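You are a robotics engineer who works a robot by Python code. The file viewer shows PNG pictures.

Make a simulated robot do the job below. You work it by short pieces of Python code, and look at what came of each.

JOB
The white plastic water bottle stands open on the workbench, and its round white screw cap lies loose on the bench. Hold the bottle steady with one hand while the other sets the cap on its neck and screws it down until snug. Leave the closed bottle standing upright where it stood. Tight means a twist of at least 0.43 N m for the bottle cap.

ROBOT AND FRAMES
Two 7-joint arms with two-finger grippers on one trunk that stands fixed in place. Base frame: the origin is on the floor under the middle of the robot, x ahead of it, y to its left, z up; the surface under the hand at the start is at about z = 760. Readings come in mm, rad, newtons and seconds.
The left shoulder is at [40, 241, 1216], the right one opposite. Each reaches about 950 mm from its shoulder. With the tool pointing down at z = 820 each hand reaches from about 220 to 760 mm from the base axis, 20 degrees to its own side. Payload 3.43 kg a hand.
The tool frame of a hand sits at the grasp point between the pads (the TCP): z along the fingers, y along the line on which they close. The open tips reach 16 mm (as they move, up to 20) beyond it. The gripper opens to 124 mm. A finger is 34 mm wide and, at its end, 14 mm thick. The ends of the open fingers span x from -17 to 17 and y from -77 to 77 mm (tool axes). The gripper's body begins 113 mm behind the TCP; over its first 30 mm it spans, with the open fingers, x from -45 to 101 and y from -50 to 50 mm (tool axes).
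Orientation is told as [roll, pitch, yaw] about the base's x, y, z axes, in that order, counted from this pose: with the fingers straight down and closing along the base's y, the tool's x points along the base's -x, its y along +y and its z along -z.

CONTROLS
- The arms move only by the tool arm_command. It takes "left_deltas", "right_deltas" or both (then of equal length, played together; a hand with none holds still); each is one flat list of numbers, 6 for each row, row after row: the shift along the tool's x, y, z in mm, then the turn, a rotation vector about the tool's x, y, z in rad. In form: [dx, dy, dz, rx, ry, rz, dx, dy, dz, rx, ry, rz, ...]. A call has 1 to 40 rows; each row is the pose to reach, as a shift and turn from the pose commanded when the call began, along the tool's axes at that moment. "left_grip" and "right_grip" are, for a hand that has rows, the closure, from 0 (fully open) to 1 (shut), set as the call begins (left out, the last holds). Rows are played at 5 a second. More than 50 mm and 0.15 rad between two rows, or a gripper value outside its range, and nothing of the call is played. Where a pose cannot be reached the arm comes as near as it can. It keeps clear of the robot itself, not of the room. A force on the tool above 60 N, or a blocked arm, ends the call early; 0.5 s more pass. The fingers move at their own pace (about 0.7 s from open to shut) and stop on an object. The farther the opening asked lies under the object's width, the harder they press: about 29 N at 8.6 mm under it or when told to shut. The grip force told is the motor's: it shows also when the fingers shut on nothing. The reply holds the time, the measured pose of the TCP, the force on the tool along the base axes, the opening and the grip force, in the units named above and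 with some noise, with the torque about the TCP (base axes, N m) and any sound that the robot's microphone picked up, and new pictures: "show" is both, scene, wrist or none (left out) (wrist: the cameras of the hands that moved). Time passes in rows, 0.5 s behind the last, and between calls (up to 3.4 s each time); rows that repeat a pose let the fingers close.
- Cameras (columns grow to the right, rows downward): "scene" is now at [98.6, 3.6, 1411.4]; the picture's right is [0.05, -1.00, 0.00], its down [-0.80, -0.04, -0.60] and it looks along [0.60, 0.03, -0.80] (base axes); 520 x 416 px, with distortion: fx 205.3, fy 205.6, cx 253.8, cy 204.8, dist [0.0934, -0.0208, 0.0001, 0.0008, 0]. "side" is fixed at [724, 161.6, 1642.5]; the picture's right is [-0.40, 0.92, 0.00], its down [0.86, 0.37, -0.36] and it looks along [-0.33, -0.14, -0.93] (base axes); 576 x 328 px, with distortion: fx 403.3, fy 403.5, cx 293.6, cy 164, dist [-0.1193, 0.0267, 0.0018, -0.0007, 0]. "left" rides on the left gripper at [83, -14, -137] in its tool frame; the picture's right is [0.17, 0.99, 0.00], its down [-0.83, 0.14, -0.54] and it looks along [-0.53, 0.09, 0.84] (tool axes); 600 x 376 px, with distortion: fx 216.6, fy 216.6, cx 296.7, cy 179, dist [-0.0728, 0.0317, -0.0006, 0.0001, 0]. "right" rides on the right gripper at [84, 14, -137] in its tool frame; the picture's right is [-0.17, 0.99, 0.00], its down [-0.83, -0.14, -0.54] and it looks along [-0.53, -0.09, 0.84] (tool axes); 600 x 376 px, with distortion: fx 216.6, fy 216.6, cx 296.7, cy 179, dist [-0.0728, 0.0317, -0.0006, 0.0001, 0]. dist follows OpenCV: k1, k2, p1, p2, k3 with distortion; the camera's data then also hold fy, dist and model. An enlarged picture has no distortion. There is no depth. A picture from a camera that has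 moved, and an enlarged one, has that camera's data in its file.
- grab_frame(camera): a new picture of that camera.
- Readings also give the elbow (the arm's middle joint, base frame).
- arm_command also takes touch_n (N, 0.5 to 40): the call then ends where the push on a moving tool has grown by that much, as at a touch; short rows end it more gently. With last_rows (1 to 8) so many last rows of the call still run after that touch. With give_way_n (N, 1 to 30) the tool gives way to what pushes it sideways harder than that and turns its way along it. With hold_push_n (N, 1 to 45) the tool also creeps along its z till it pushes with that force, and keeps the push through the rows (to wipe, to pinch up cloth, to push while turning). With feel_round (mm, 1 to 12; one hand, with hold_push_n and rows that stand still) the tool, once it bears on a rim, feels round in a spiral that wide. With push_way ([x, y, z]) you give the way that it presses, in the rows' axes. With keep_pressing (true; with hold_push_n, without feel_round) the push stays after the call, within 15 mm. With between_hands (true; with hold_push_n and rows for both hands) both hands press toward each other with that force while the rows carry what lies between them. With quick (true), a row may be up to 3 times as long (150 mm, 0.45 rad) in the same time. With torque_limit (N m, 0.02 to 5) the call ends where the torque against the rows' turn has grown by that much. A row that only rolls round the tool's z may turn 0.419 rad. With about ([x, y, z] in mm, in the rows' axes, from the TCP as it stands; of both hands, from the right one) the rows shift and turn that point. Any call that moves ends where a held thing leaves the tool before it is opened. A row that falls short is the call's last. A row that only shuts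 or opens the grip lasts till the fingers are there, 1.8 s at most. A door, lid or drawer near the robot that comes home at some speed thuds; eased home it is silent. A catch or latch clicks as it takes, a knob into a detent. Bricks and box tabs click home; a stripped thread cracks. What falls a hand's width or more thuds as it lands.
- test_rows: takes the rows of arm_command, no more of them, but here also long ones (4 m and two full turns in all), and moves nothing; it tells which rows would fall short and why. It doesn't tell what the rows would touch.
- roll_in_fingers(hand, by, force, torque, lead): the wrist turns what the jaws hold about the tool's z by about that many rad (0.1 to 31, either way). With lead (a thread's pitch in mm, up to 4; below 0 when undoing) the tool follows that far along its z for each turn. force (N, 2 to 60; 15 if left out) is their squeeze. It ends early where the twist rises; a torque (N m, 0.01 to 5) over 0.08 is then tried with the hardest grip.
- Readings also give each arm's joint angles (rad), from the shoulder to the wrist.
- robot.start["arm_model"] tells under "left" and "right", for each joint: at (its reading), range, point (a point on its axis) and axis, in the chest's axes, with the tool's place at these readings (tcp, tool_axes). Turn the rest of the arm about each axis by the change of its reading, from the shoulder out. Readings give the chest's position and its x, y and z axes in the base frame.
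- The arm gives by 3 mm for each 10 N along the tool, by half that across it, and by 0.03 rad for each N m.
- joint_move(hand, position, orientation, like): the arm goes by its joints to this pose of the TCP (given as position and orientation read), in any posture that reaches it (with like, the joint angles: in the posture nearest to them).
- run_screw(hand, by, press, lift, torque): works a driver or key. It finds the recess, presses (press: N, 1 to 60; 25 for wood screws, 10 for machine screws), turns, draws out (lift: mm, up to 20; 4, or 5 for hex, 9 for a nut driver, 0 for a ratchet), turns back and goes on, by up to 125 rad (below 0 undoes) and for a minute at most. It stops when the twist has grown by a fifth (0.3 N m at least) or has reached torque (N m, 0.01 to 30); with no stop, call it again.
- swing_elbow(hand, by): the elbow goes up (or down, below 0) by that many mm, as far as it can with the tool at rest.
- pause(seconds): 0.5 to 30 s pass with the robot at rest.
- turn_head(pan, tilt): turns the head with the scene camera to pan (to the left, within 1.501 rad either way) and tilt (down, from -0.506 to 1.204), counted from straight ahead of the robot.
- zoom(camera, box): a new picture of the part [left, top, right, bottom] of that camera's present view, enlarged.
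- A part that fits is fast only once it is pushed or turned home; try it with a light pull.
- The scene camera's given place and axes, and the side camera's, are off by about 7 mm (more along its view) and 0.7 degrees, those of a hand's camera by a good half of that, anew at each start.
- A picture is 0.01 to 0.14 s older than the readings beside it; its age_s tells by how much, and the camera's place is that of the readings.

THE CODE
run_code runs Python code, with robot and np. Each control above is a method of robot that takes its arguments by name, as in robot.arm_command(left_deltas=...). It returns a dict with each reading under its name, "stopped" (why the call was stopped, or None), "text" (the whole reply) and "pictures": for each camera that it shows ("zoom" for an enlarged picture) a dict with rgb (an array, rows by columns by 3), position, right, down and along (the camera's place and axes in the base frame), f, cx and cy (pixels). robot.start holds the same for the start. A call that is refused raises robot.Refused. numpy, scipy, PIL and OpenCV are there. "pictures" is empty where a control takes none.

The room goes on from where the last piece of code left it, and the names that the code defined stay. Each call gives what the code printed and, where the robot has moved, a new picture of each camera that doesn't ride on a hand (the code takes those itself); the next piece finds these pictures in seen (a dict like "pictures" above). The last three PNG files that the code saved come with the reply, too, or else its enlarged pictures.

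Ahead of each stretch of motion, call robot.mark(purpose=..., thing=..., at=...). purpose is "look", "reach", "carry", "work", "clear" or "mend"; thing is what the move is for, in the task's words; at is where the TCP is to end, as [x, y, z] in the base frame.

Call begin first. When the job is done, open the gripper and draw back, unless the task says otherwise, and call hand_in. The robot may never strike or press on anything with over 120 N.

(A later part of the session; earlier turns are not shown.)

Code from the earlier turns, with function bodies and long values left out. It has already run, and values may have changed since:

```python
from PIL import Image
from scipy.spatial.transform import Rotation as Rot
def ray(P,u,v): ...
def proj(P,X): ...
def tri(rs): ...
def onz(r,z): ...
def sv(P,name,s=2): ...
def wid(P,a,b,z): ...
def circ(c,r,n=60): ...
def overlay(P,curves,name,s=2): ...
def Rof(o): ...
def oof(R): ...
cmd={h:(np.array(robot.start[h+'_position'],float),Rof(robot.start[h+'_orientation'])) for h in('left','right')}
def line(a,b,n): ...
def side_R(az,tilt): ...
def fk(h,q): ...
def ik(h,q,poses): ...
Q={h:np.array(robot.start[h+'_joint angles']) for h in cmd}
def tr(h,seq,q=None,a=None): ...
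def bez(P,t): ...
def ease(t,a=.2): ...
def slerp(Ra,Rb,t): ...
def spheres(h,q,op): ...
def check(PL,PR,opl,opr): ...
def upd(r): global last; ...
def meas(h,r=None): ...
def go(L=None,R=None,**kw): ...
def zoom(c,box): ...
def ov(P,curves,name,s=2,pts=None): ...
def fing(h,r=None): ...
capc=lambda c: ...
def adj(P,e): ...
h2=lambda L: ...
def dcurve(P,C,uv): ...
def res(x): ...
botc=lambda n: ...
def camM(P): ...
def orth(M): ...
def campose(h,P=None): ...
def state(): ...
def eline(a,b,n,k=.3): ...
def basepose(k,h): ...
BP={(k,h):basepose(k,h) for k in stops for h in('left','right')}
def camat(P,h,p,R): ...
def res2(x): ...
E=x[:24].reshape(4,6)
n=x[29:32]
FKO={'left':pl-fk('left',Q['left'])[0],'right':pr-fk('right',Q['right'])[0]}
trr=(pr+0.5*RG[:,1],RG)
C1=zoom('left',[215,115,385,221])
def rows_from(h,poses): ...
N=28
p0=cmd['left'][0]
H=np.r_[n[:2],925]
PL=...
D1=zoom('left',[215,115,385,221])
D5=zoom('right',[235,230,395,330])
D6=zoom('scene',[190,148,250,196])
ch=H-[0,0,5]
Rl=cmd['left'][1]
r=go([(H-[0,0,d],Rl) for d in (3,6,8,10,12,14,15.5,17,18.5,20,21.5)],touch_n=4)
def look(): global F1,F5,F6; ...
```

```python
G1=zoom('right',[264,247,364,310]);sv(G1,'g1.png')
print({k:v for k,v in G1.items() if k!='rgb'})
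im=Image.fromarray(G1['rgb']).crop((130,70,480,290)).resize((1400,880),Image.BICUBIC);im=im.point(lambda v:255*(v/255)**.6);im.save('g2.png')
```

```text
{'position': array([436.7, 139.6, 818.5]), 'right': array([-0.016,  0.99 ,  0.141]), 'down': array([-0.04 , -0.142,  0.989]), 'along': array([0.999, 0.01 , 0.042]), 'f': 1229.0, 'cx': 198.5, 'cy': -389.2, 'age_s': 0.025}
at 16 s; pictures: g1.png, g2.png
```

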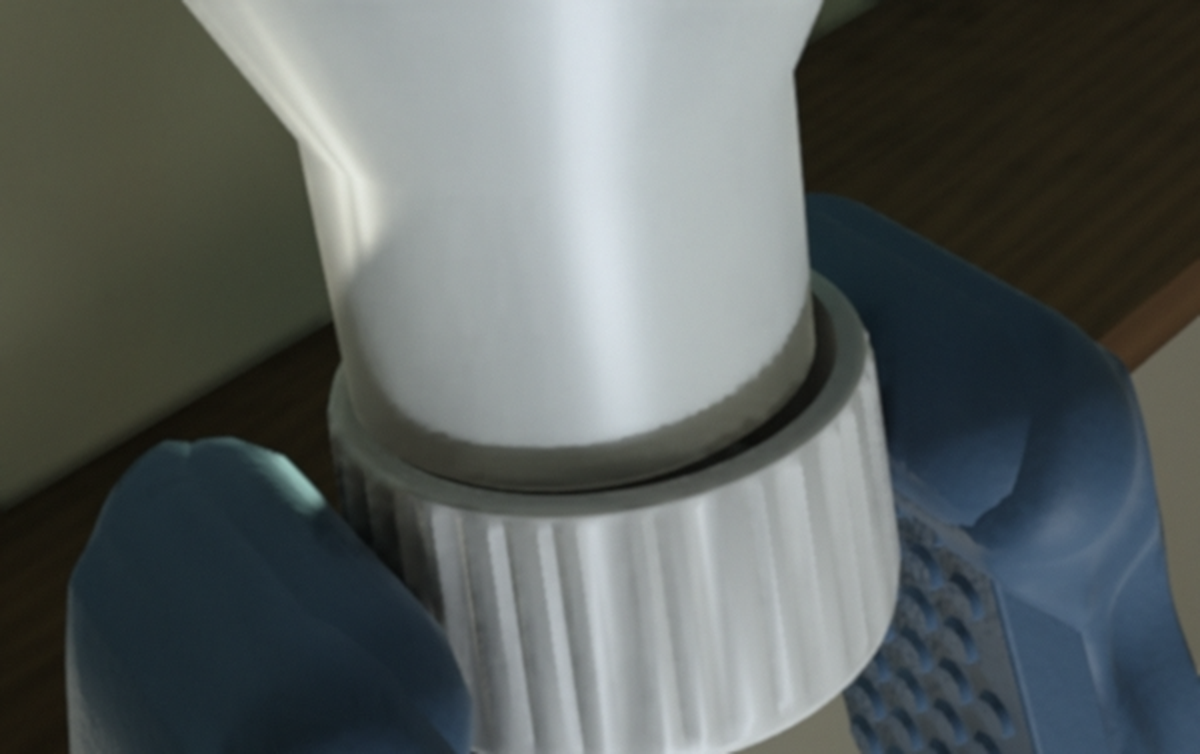

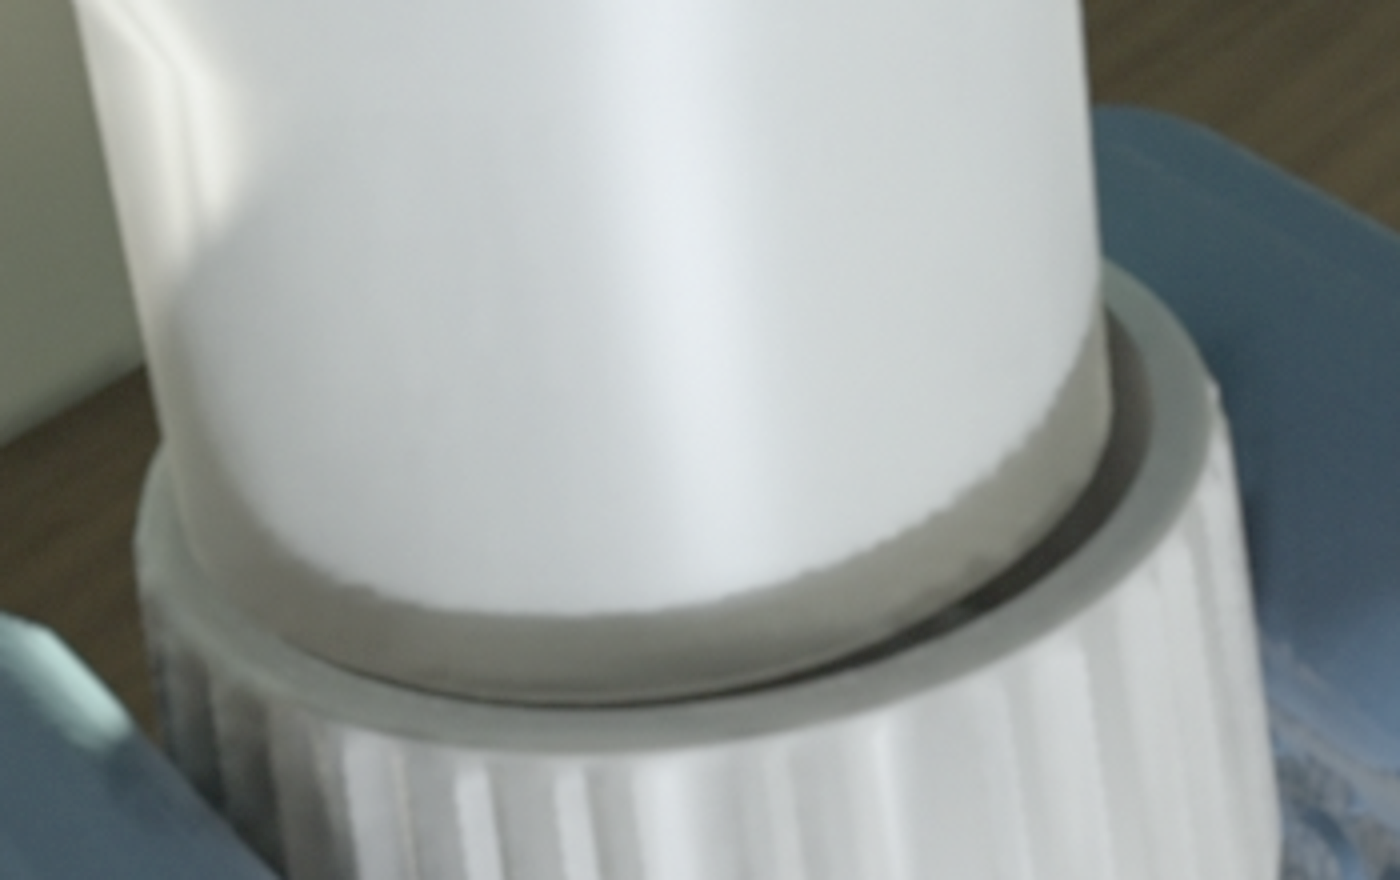

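```python
P0=np.r_[H[:2],917.6];cmd['left']=(P0,Rl)
robot.mark(purpose='carry',thing='bottle cap',at=[float(H[0]),float(H[1]-.9),908.])
r=go([(P0+[0,-.9,-d],Rl) for d in (0,0.2,1,2,3.5,5,6.5,8,9.5,11,12.5,14)],touch_n=5);r6=r
pk=look()
```

```text
t: 19.2
left_position: [593.5, 142.3, 907.2]
left_orientation: [-0.002, 0.002, -0.435]
left_force: [0.2, 0.5, 1.0]
left_torque: [-0.01, -0.01, -0.02]
left_opening: 33.9
left_gripper_force: 28.4
left_joint angles: [1.237, 0.475, -1.225, 1.443, -2.616, 2.121, 2.873]
left_elbow: [365.1, 381.7, 1113.3]
right_position: [597.7, 141.9, 821.2]
right_orientation: [-0.002, -1.048, 0.104]
right_force: [-0.1, 0.0, 1.1]
right_torque: [-0.04, 0.0, -0.03]
right_opening: 54.0
right_gripper_force: 28.5
right_joint angles: [1.286, -0.108, -2.049, 1.428, 0.7, -1.597, 2.454]
right_elbow: [383.8, -172.5, 1099.9]
left joints allow a turn about the tool's z of: [6.109, -0.175]
chest position: [0.2, -0.1, 1214.7]
chest axes: [[1.0, 0.0, 0.0], [0.0, 1.0, 0.0], [0.0, 0.0, 1.0]]
head pan, tilt: [0.045, 0.93]
stopped in row 12 (left hand): the force on the tool changed by as much as was asked; the commanded pose now lies on the row's line, as far along as the tool got
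tcp [593.854 143.115 907.078] right [597.459 142.428 821.836]
at 19 s; pictures: scene, side, b1.png, b2.png, b4.png
```

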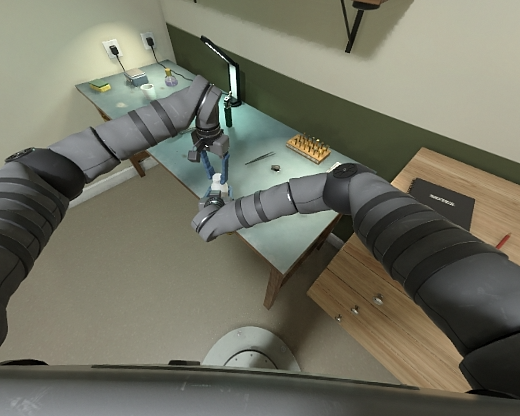

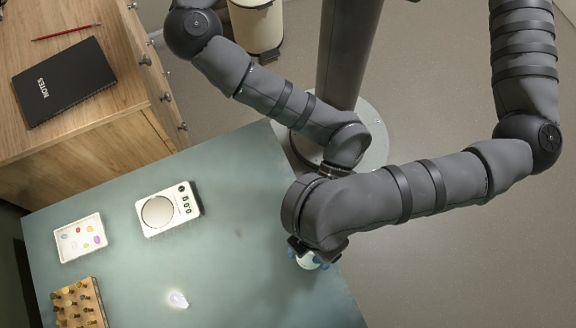

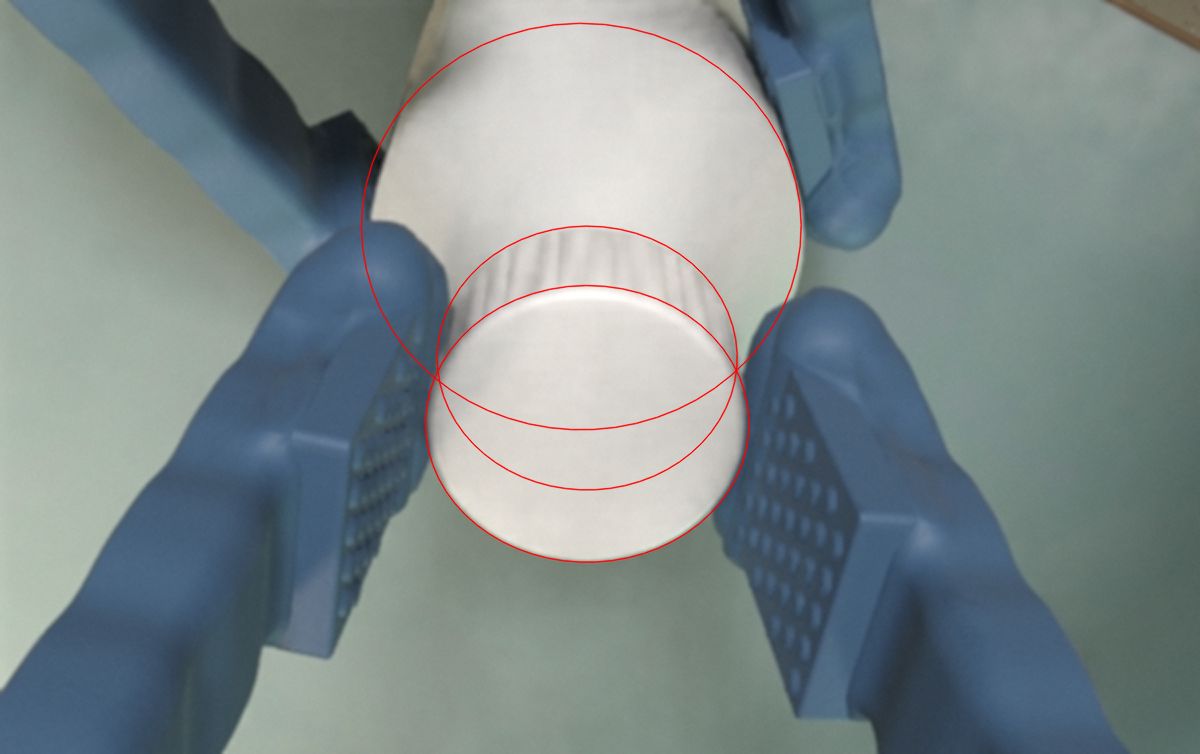

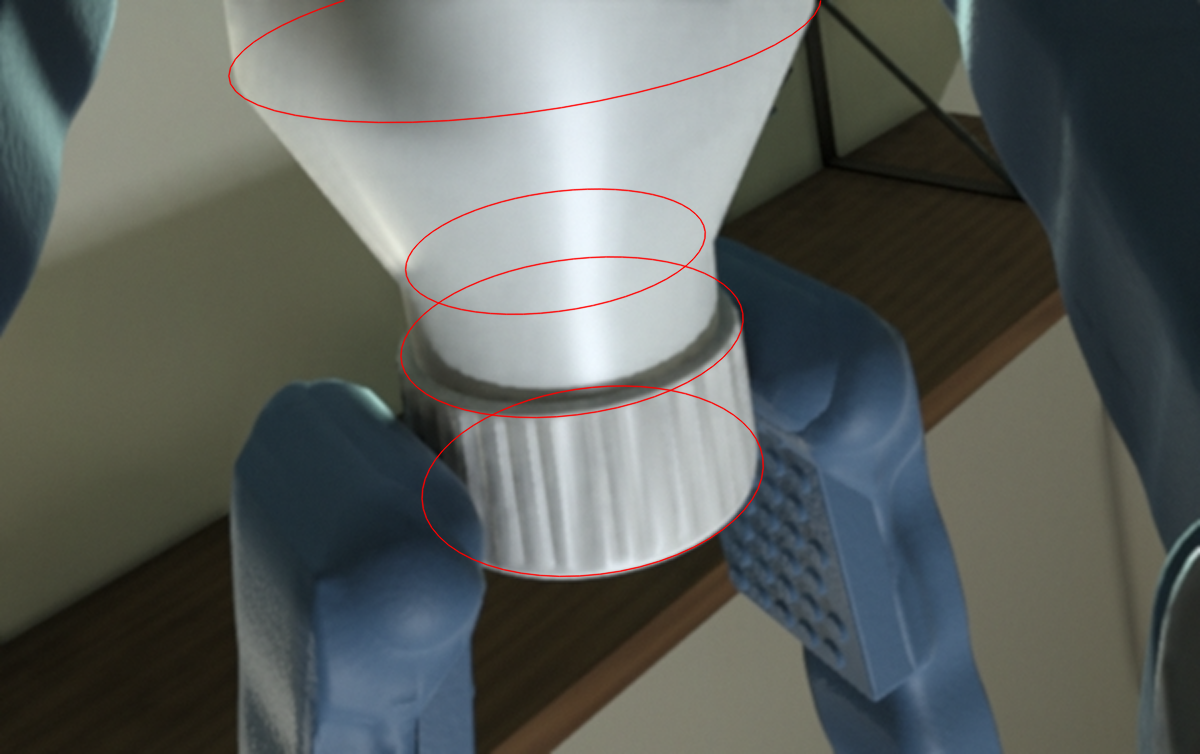

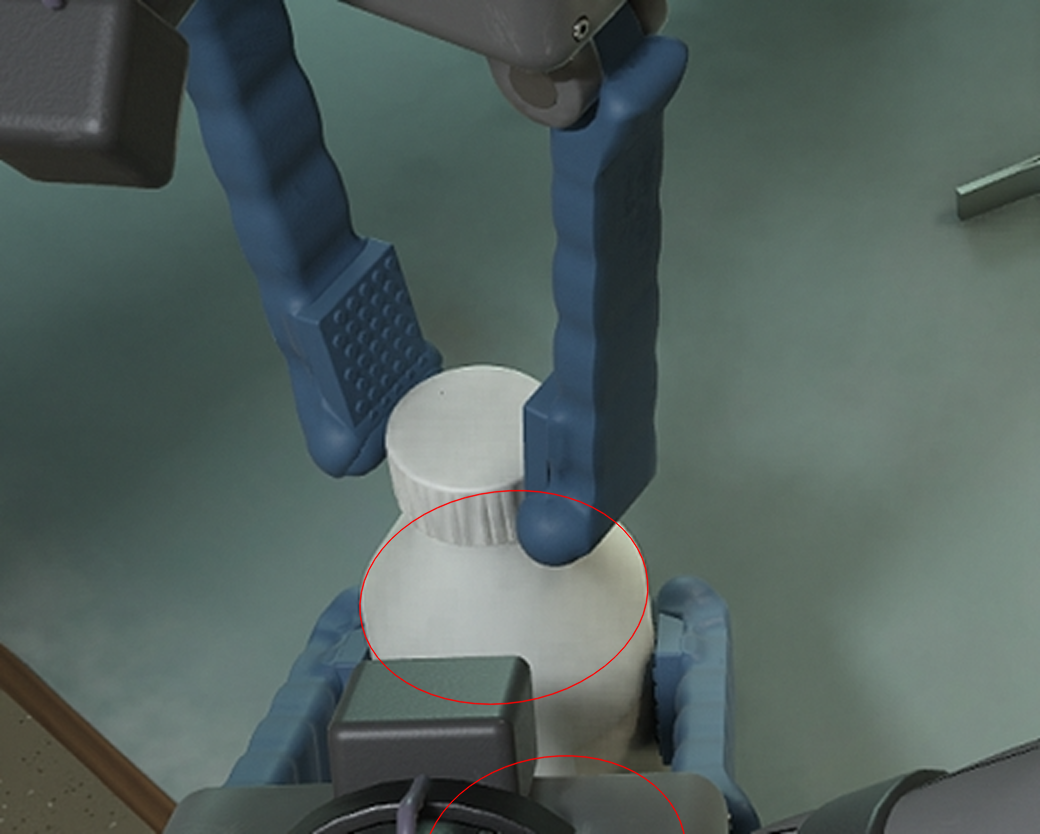

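```python
steps=[.1,.2]+[.28]*11+[.22,.17]+[.13]*15
ang=np.cumsum(steps);print(ang[-1],len(ang))
rows=[float(v) for a in ang for v in (0,0,0,0,0,a)]
t=robot.test_rows(left_deltas=rows)['text'];print(t)
if 'every row' in t:
    robot.mark(purpose='work',thing='bottle cap',at=[593.,142.,904.5])
    r=robot.arm_command(left_deltas=rows,hold_push_n=6,torque_limit=.25);upd(r);print(r['text']);r7=r
    pk=look()
```

```text
5.72 30
every row is in reach
t: 24.0
left_position: [593.3, 142.5, 904.5]
left_orientation: [0.0, -0.003, 1.447]
left_force: [-1.3, 0.6, 1.1]
left_torque: [0.0, 0.04, -0.41]
left_opening: 33.9
left_gripper_force: 28.8
left_joint angles: [1.625, 0.487, -1.843, 1.447, -1.967, 1.593, -1.222]
left_elbow: [375.9, 385.7, 1227.7]
right_position: [597.7, 141.8, 821.3]
right_orientation: [0.001, -1.052, 0.108]
right_force: [1.2, -0.1, -0.2]
right_torque: [0.0, -0.02, 0.41]
right_opening: 54.0
right_gripper_force: 29.1
right_joint angles: [1.288, -0.105, -2.051, 1.433, 0.693, -1.59, 2.45]
right_elbow: [380.5, -178.1, 1101.3]
left joints allow a turn about the tool's z of: [1.745, -4.538]
chest position: [0.2, -0.1, 1214.7]
chest axes: [[1.0, -0.0001, 0.0], [0.0001, 1.0, 0.0], [0.0, 0.0, 1.0]]
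head pan, tilt: [0.045, 0.93]
stopped in row 22 (left hand): the torque grew by the amount asked; the commanded pose is now the measured one
tcp [593.689 143.238 904.906] right [597.23  142.876 822.175]
at 24 s; pictures: scene, side, b1.png, b2.png, b4.png
```

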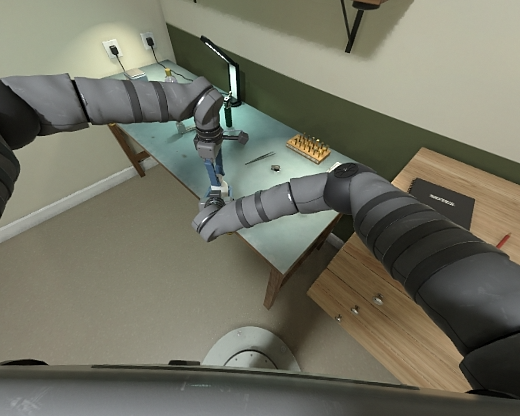

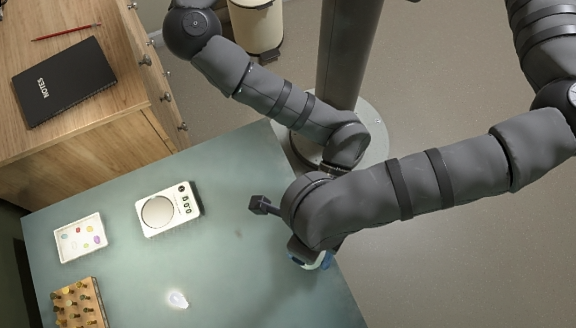

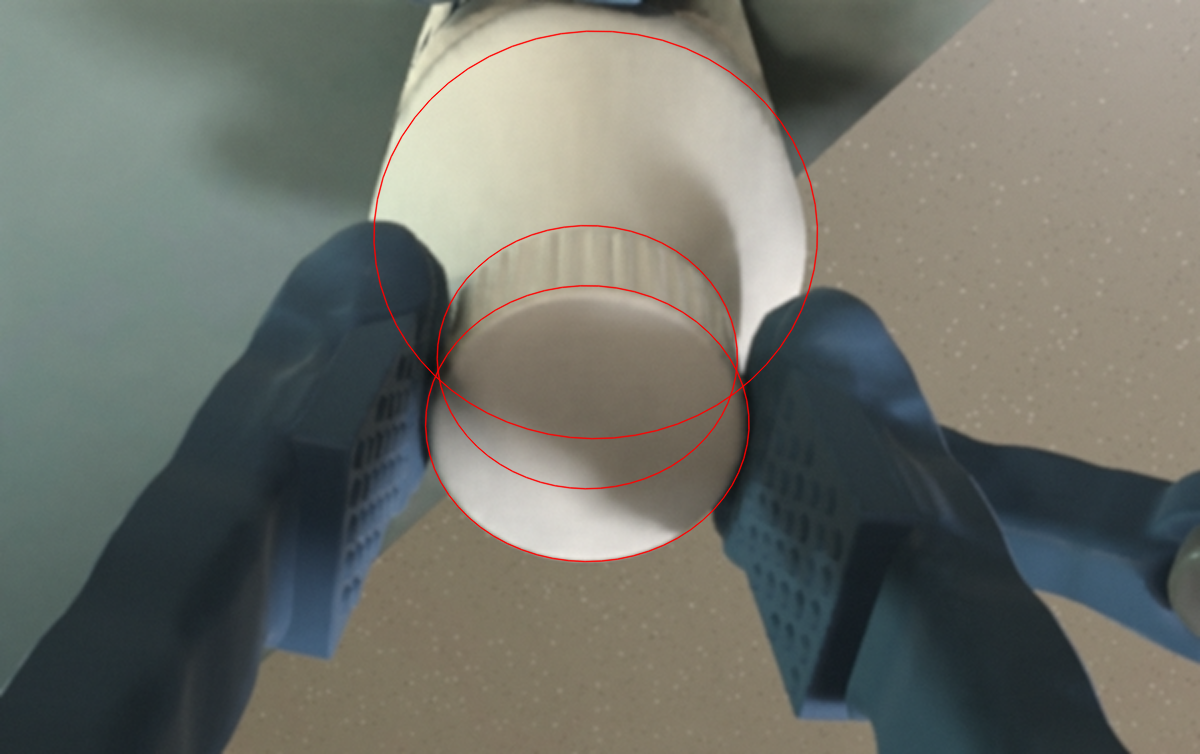

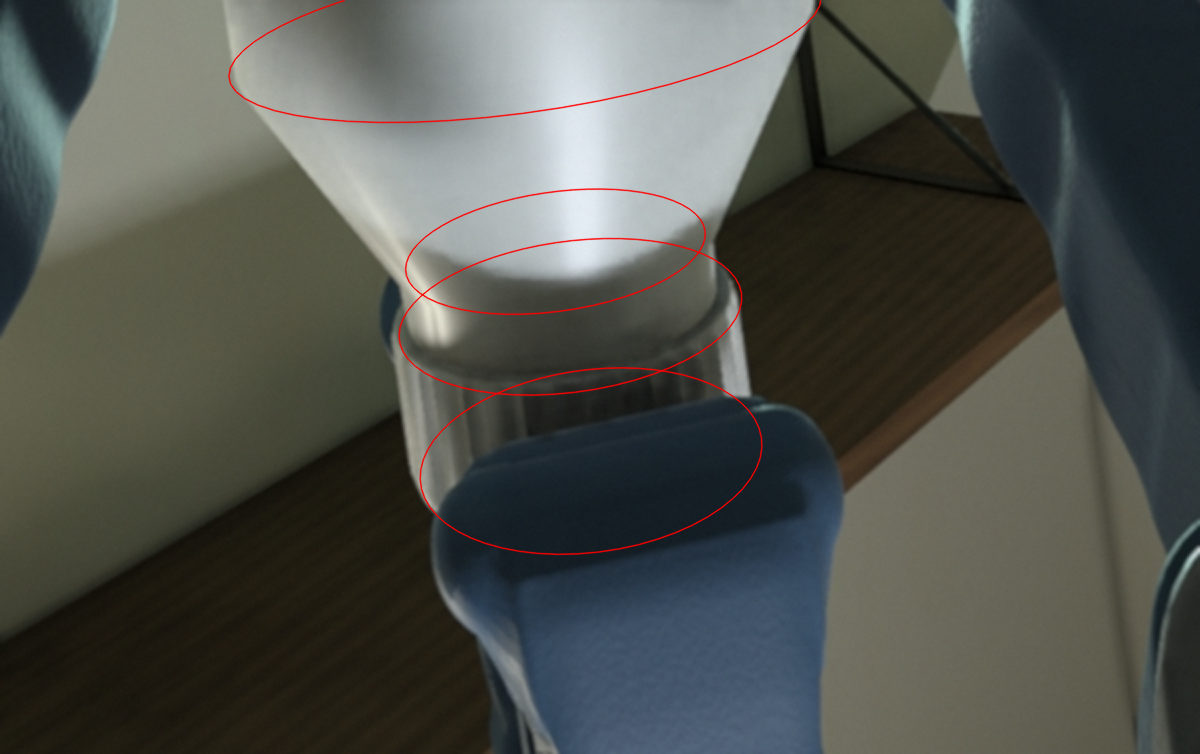

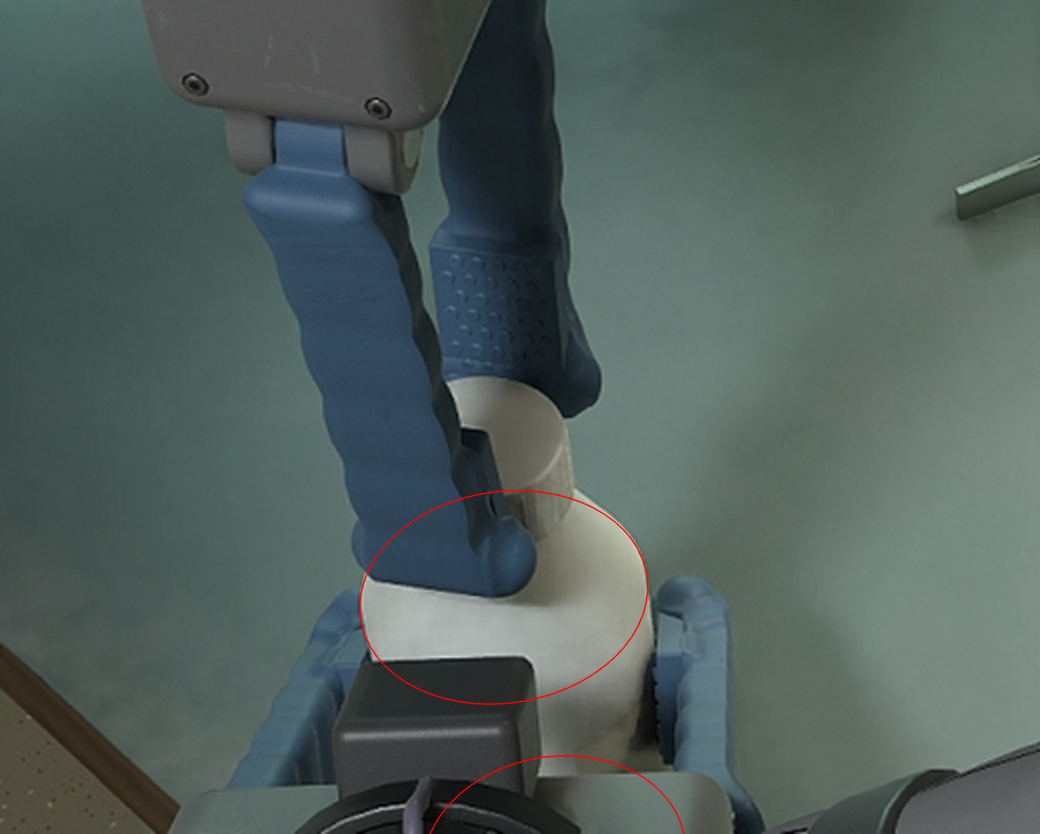

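```python
def turn(a,nr,**kw):
    r=robot.arm_command(left_deltas=[float(v) for i in range(1,nr+1) for v in (0,0,0,0,0,a*i/nr)],**kw);upd(r)
    print(r['t'],r['left_position'],r['left_orientation'],r['left_force'],'TL',r['left_torque'],'TR',r['right_torque'],r['right_orientation'],r['stopped'],[ (k,v) for k,v in r.items() if 'sound' in k or 'heard' in k]);return r
robot.mark(purpose='work',thing='bottle cap',at=[593.,142.,904.5])
r=turn(.07,3,torque_limit=1.05)
```

```text
24.9 [593.6, 142.5, 904.4] [-0.003, -0.001, 1.405] [0.9, -0.1, 1.1] TL [-0.05, -0.01, 0.39] TR [-0.06, -0.01, -0.41] [-0.004, -1.049, 0.085] None []
at 25 s; pictures: scene, side
```

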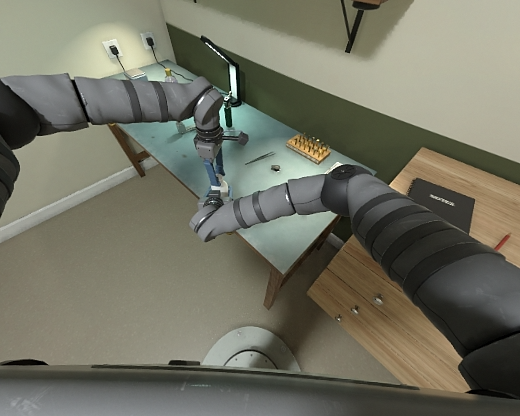

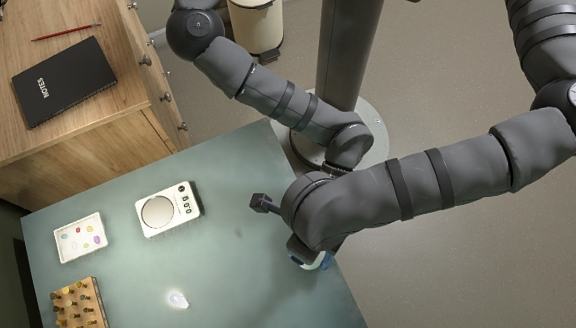

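```python
K0=zoom('left',[245,130,345,193]);K1=zoom('right',[215,110,375,210])
r=turn(.035,2,torque_limit=.35)
K2=zoom('left',[245,130,345,193]);K3=zoom('right',[215,110,375,210])
Image.fromarray(np.vstack([np.hstack([K0['rgb'][:370],K1['rgb'][:370]]),np.hstack([K2['rgb'][:370],K3['rgb'][:370]])])).save('k.png')
```

```text
25.6 [593.6, 142.5, 904.4] [-0.004, -0.001, 1.361] [0.0, 0.5, 0.5] TL [0.02, 0.01, 0.51] TR [-0.07, -0.03, -0.51] [-0.004, -1.049, 0.085] None []
at 26 s; pictures: scene, side, k.png
```

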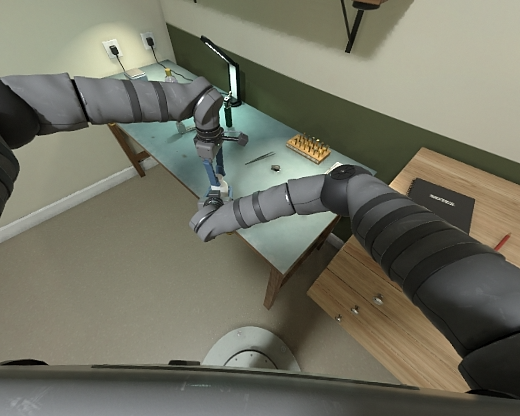

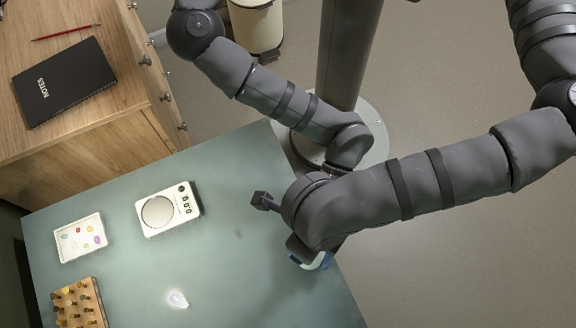

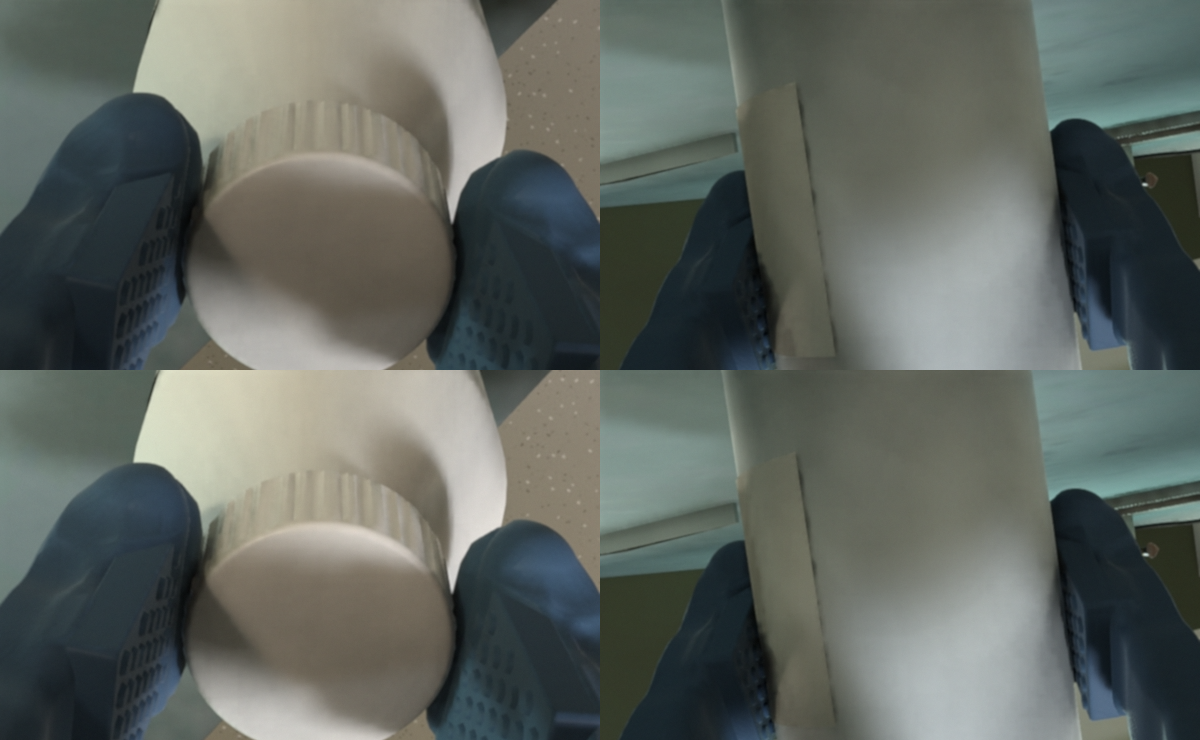

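```python
r=turn(.03,2,torque_limit=.25);print(r['text'])
K4=zoom('right',[115,62,475,330]);sv(K4,'k4.png')
K5=zoom('left',[200,60,400,200]);sv(K5,'k5.png')
```

```text
26.4 [593.7, 142.6, 904.4] [-0.001, -0.002, 1.328] [-0.2, 0.2, 0.3] TL [0.0, 0.02, 0.5] TR [-0.04, -0.02, -0.51] [-0.003, -1.049, 0.08] None []
t: 26.4
left_position: [593.7, 142.6, 904.4]
left_orientation: [-0.001, -0.002, 1.328]
left_force: [-0.2, 0.2, 0.3]
left_torque: [0.0, 0.02, 0.5]
left_opening: 33.9
left_gripper_force: 28.9
left_joint angles: [1.63, 0.485, -1.852, 1.447, -1.955, 1.581, -1.339]
left_elbow: [377.4, 384.9, 1226.8]
right_position: [597.3, 142.4, 821.8]
right_orientation: [-0.003, -1.049, 0.08]
right_force: [0.4, 0.5, 0.6]
right_torque: [-0.04, -0.02, -0.51]
right_opening: 54.0
right_gripper_force: 28.9
right_joint angles: [1.278, -0.119, -2.04, 1.412, 0.716, -1.623, 2.463]
right_elbow: [379.7, -168.3, 1097.7]
left joints allow a turn about the tool's z of: [1.571, -4.712]
chest position: [0.2, -0.1, 1214.7]
chest axes: [[1.0, 0.0, 0.0], [0.0, 1.0, 0.0], [0.0, 0.0, 1.0]]
head pan, tilt: [0.045, 0.93]
at 26 s; pictures: scene, side, k4.png, k5.png
```

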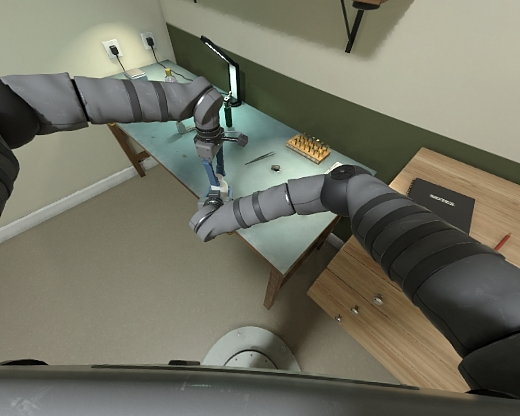

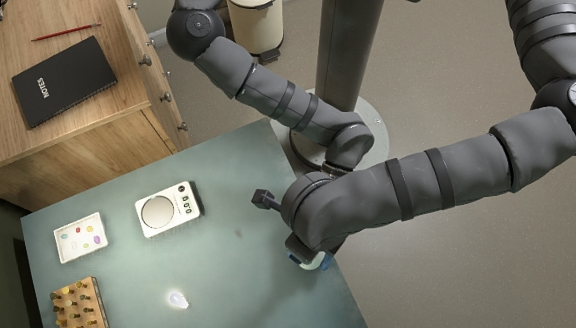

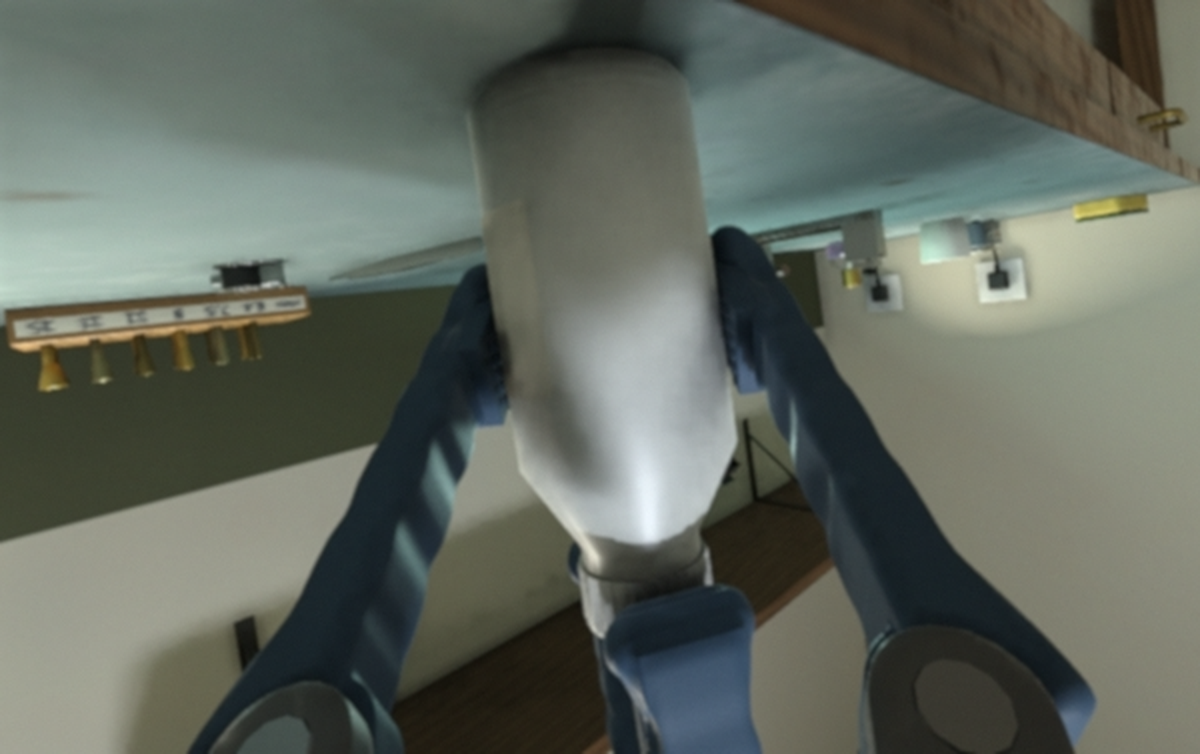

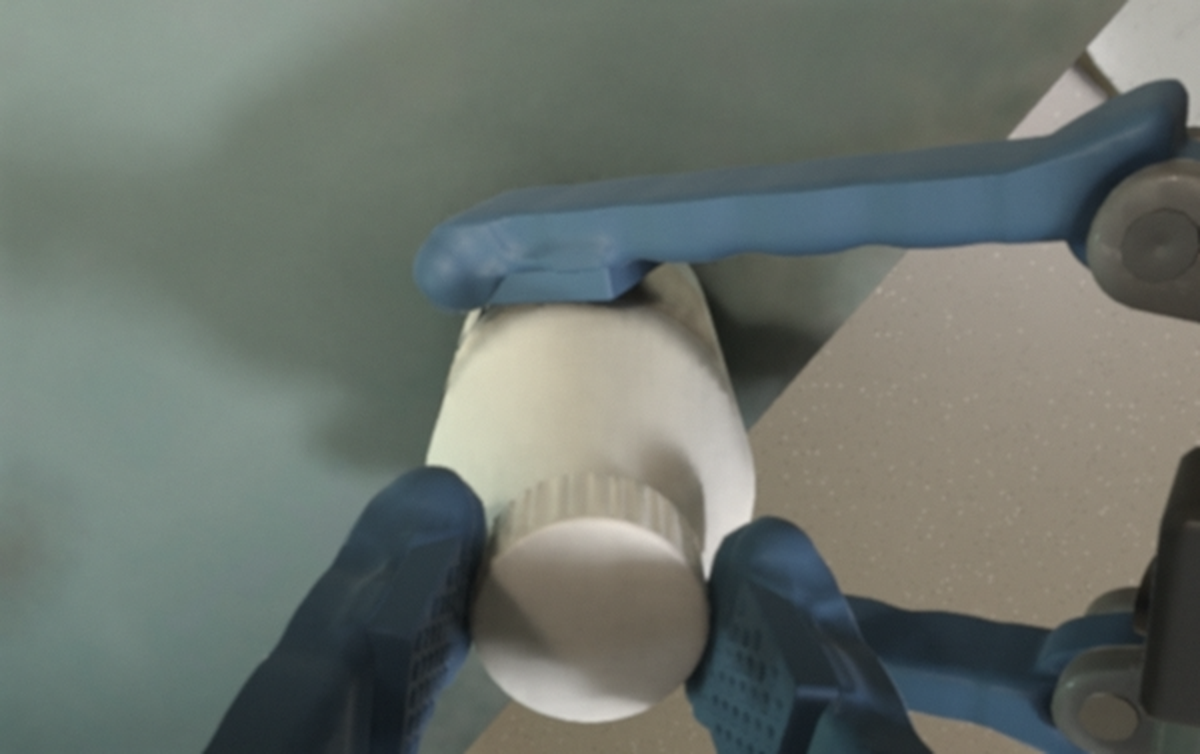

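```python
K6=zoom('left',[245,130,345,193]);K7=zoom('right',[215,110,375,210])
def strip(P,b,s=6):
    a=np.array(Image.fromarray(P['rgb']).convert('L').crop(b).resize(((b[2]-b[0])*s,(b[3]-b[1])*s),Image.BICUBIC)).astype(float)
    return np.clip((a-a.mean())/a.std()*50+128,0,255).astype(np.uint8)
Image.fromarray(np.vstack([strip(P,(230,110,410,150)) for P in(K0,K2,K6)])).save('s1.png')
Image.fromarray(np.vstack([strip(P,(130,70,310,110)) for P in(K1,K3,K7)])).save('s2.png')
K8=zoom('left',[215,115,385,221])
Image.fromarray(np.vstack([strip(P,(235,112,355,147),8) for P in(C1,D1,F1,K8)])).save('s3.png')
```

```text
at 26 s; pictures: s1.png, s2.png, s3.png
```

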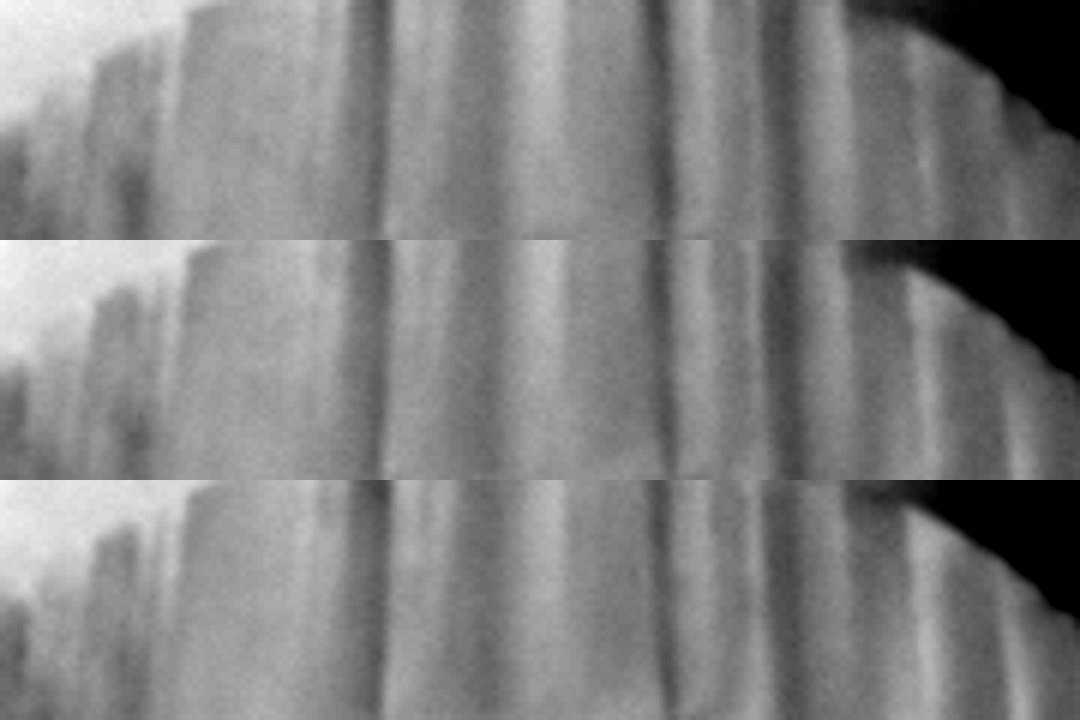

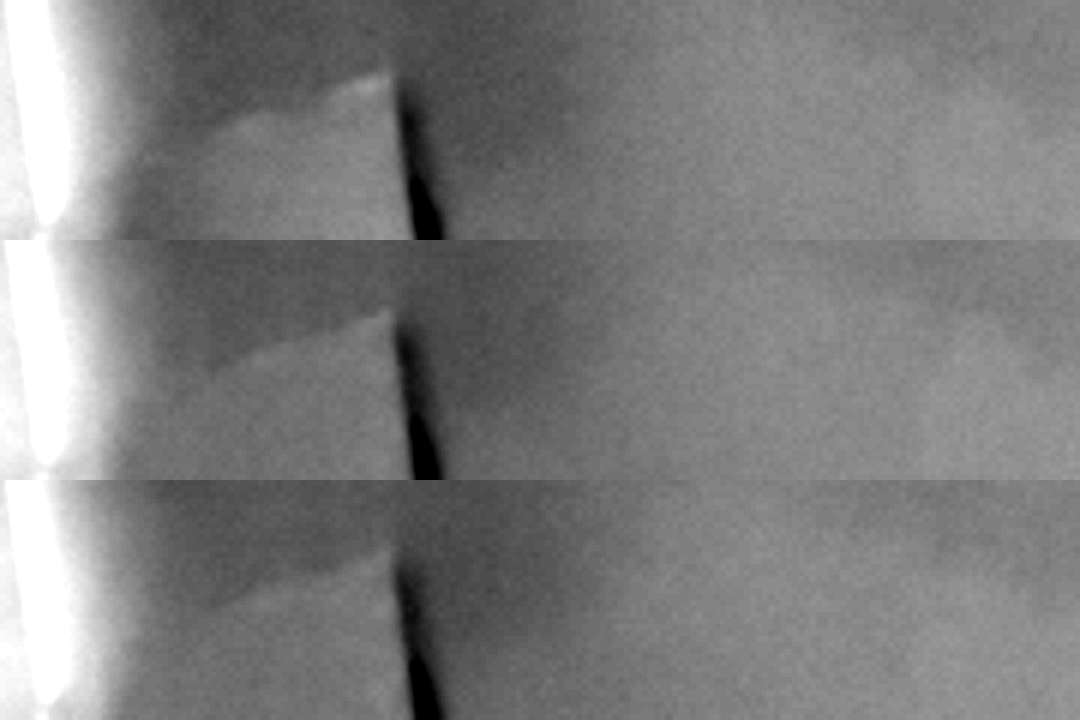

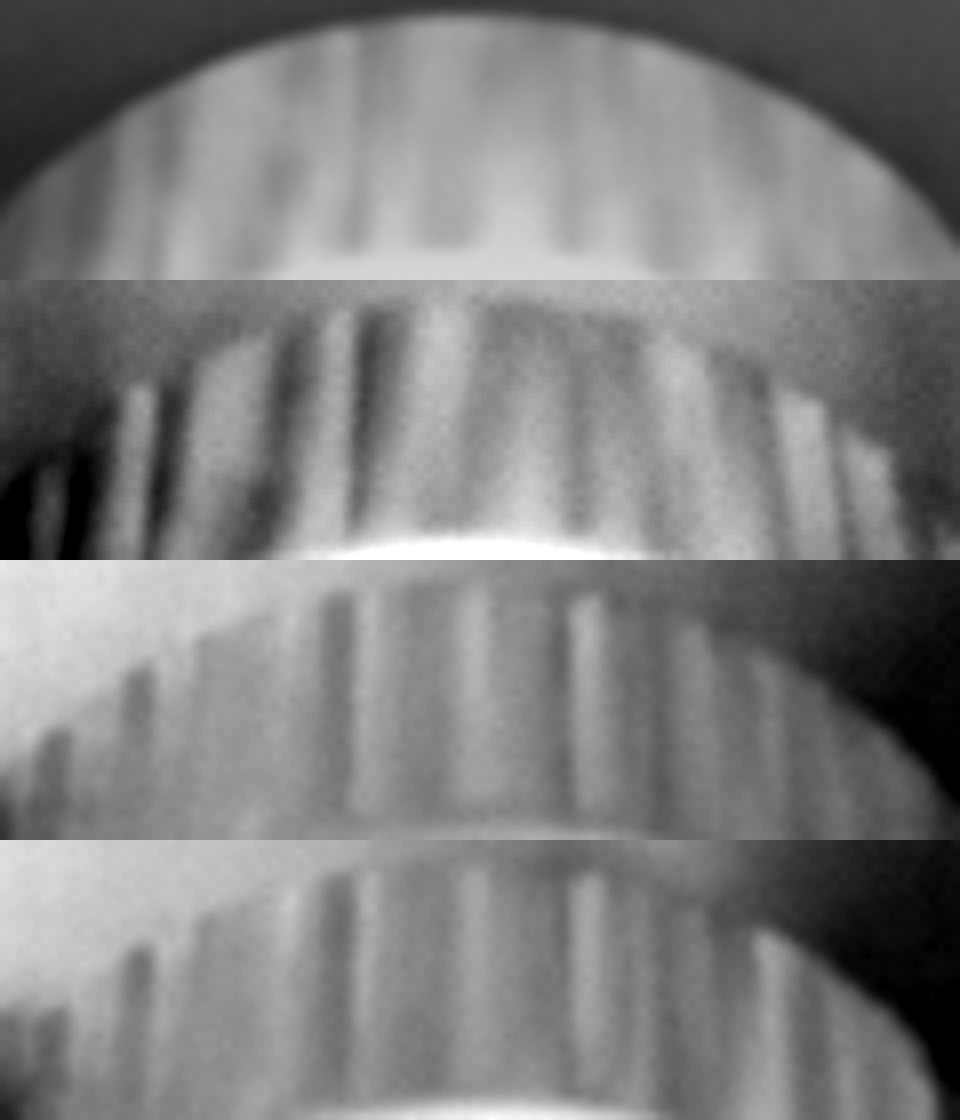

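```python
r=turn(.08,3,torque_limit=.25)
```

```text
27.3 [595.2, 141.9, 904.7] [0.0, -0.002, 1.25] [-1.0, -0.5, -1.9] TL [0.04, 0.08, 0.63] TR [-0.01, 0.03, -0.68] [-0.005, -1.05, 0.078] None []
at 27 s; pictures: scene, side
```

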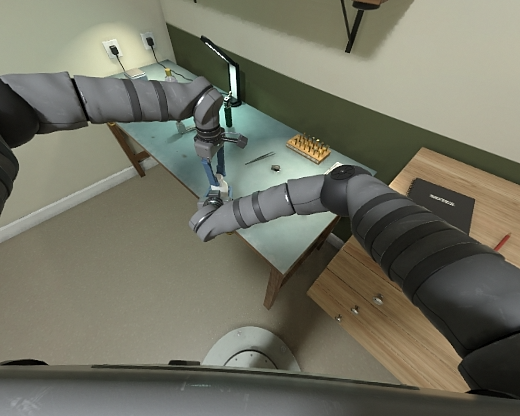

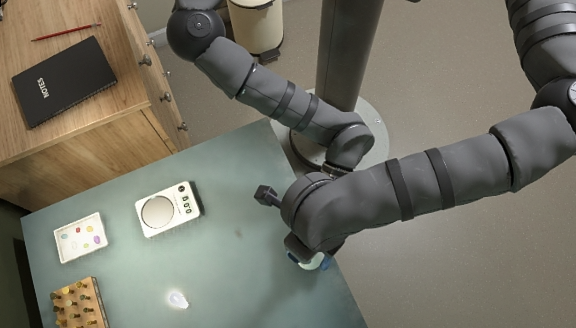

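```python
cmd['left']=meas('left');p0,Rl=cmd['left'];tgt=p0+[-15,50,120]
PL=[(p0,Rl)]*2+[(bez([p0,p0+[0,0,80],tgt],ease(i/7,.3)),Rl) for i in range(1,8)]
robot.mark(purpose='clear',thing='bottle cap',at=[float(v) for v in tgt])
r=go(PL,left_grip=.45)
if not r['stopped']:
    p0,Rr=cmd['right'];tgt=p0-115*Rr[:,2]
    PR=[(p0,Rr)]*3+eline((p0,Rr),(tgt,Rr),7)
    t=robot.test_rows(right_deltas=rows_from('right',PR))['text'];print(t)
    if 'every row' in t:
        robot.mark(purpose='clear',thing='water bottle',at=[float(v) for v in tgt])
        r=go(None,PR,right_grip=.05)
M1=zoom('right',[180,70,420,230]);M2=zoom('side',[240,220,340,284]);M3=zoom('scene',[195,160,275,224])
ov(adj(M1,E[1]),botc(n)[1:],'m1.png');sv(M2,'m2.png');sv(M3,'m3.png')
```

```text
t: 30.2
left_position: [579.7, 194.2, 1024.0]
left_orientation: [-0.002, -0.001, 1.245]
left_force: [-1.1, -0.4, -0.1]
left_torque: [-0.03, 0.01, 0.0]
left_opening: 67.9
left_gripper_force: 0.0
left_joint angles: [1.862, 0.621, -1.861, 1.55, -1.876, 1.759, -1.559]
left_elbow: [344.9, 432.8, 1297.8]
right_position: [597.2, 142.5, 821.8]
right_orientation: [-0.003, -1.051, 0.096]
right_force: [0.4, 0.5, 0.4]
right_torque: [-0.06, -0.03, -0.02]
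right_opening: 54.0
right_gripper_force: 29.3
right_joint angles: [1.283, -0.112, -2.046, 1.422, 0.703, -1.606, 2.456]
right_elbow: [380.8, -174.6, 1102.6]
left joints allow a turn about the tool's z of: [1.396, -5.061]
chest position: [0.2, -0.1, 1214.7]
chest axes: [[1.0, 0.0, 0.0], [0.0, 1.0, 0.0], [0.0, 0.0, 1.0]]
head pan, tilt: [0.045, 0.93]
every row is in reach
t: 33.3
left_position: [579.7, 194.2, 1023.8]
left_orientation: [0.001, -0.002, 1.245]
left_force: [0.1, 0.6, -0.3]
left_torque: [-0.01, -0.05, 0.01]
left_opening: 67.9
left_gripper_force: 0.0
left_joint angles: [1.862, 0.62, -1.862, 1.548, -1.876, 1.761, -1.56]
left_elbow: [348.7, 428.7, 1297.7]
right_position: [498.2, 133.2, 879.3]
right_orientation: [-0.003, -1.051, 0.096]
right_force: [-0.8, 0.3, -0.1]
right_torque: [0.02, 0.01, 0.01]
right_opening: 118.1
right_gripper_force: 0.1
right_joint angles: [1.253, -0.051, -1.929, 1.808, 0.902, -2.107, 2.648]
right_elbow: [383.3, -193.0, 1092.3]
right joints allow a turn about the tool's z of: [1.396, -5.934]
chest position: [0.2, -0.1, 1214.7]
chest axes: [[1.0, 0.0, 0.0], [0.0, 1.0, 0.0], [0.0, 0.0, 1.0]]
head pan, tilt: [0.045, 0.93]
at 33 s; pictures: scene, side, m1.png, m2.png, m3.png
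```

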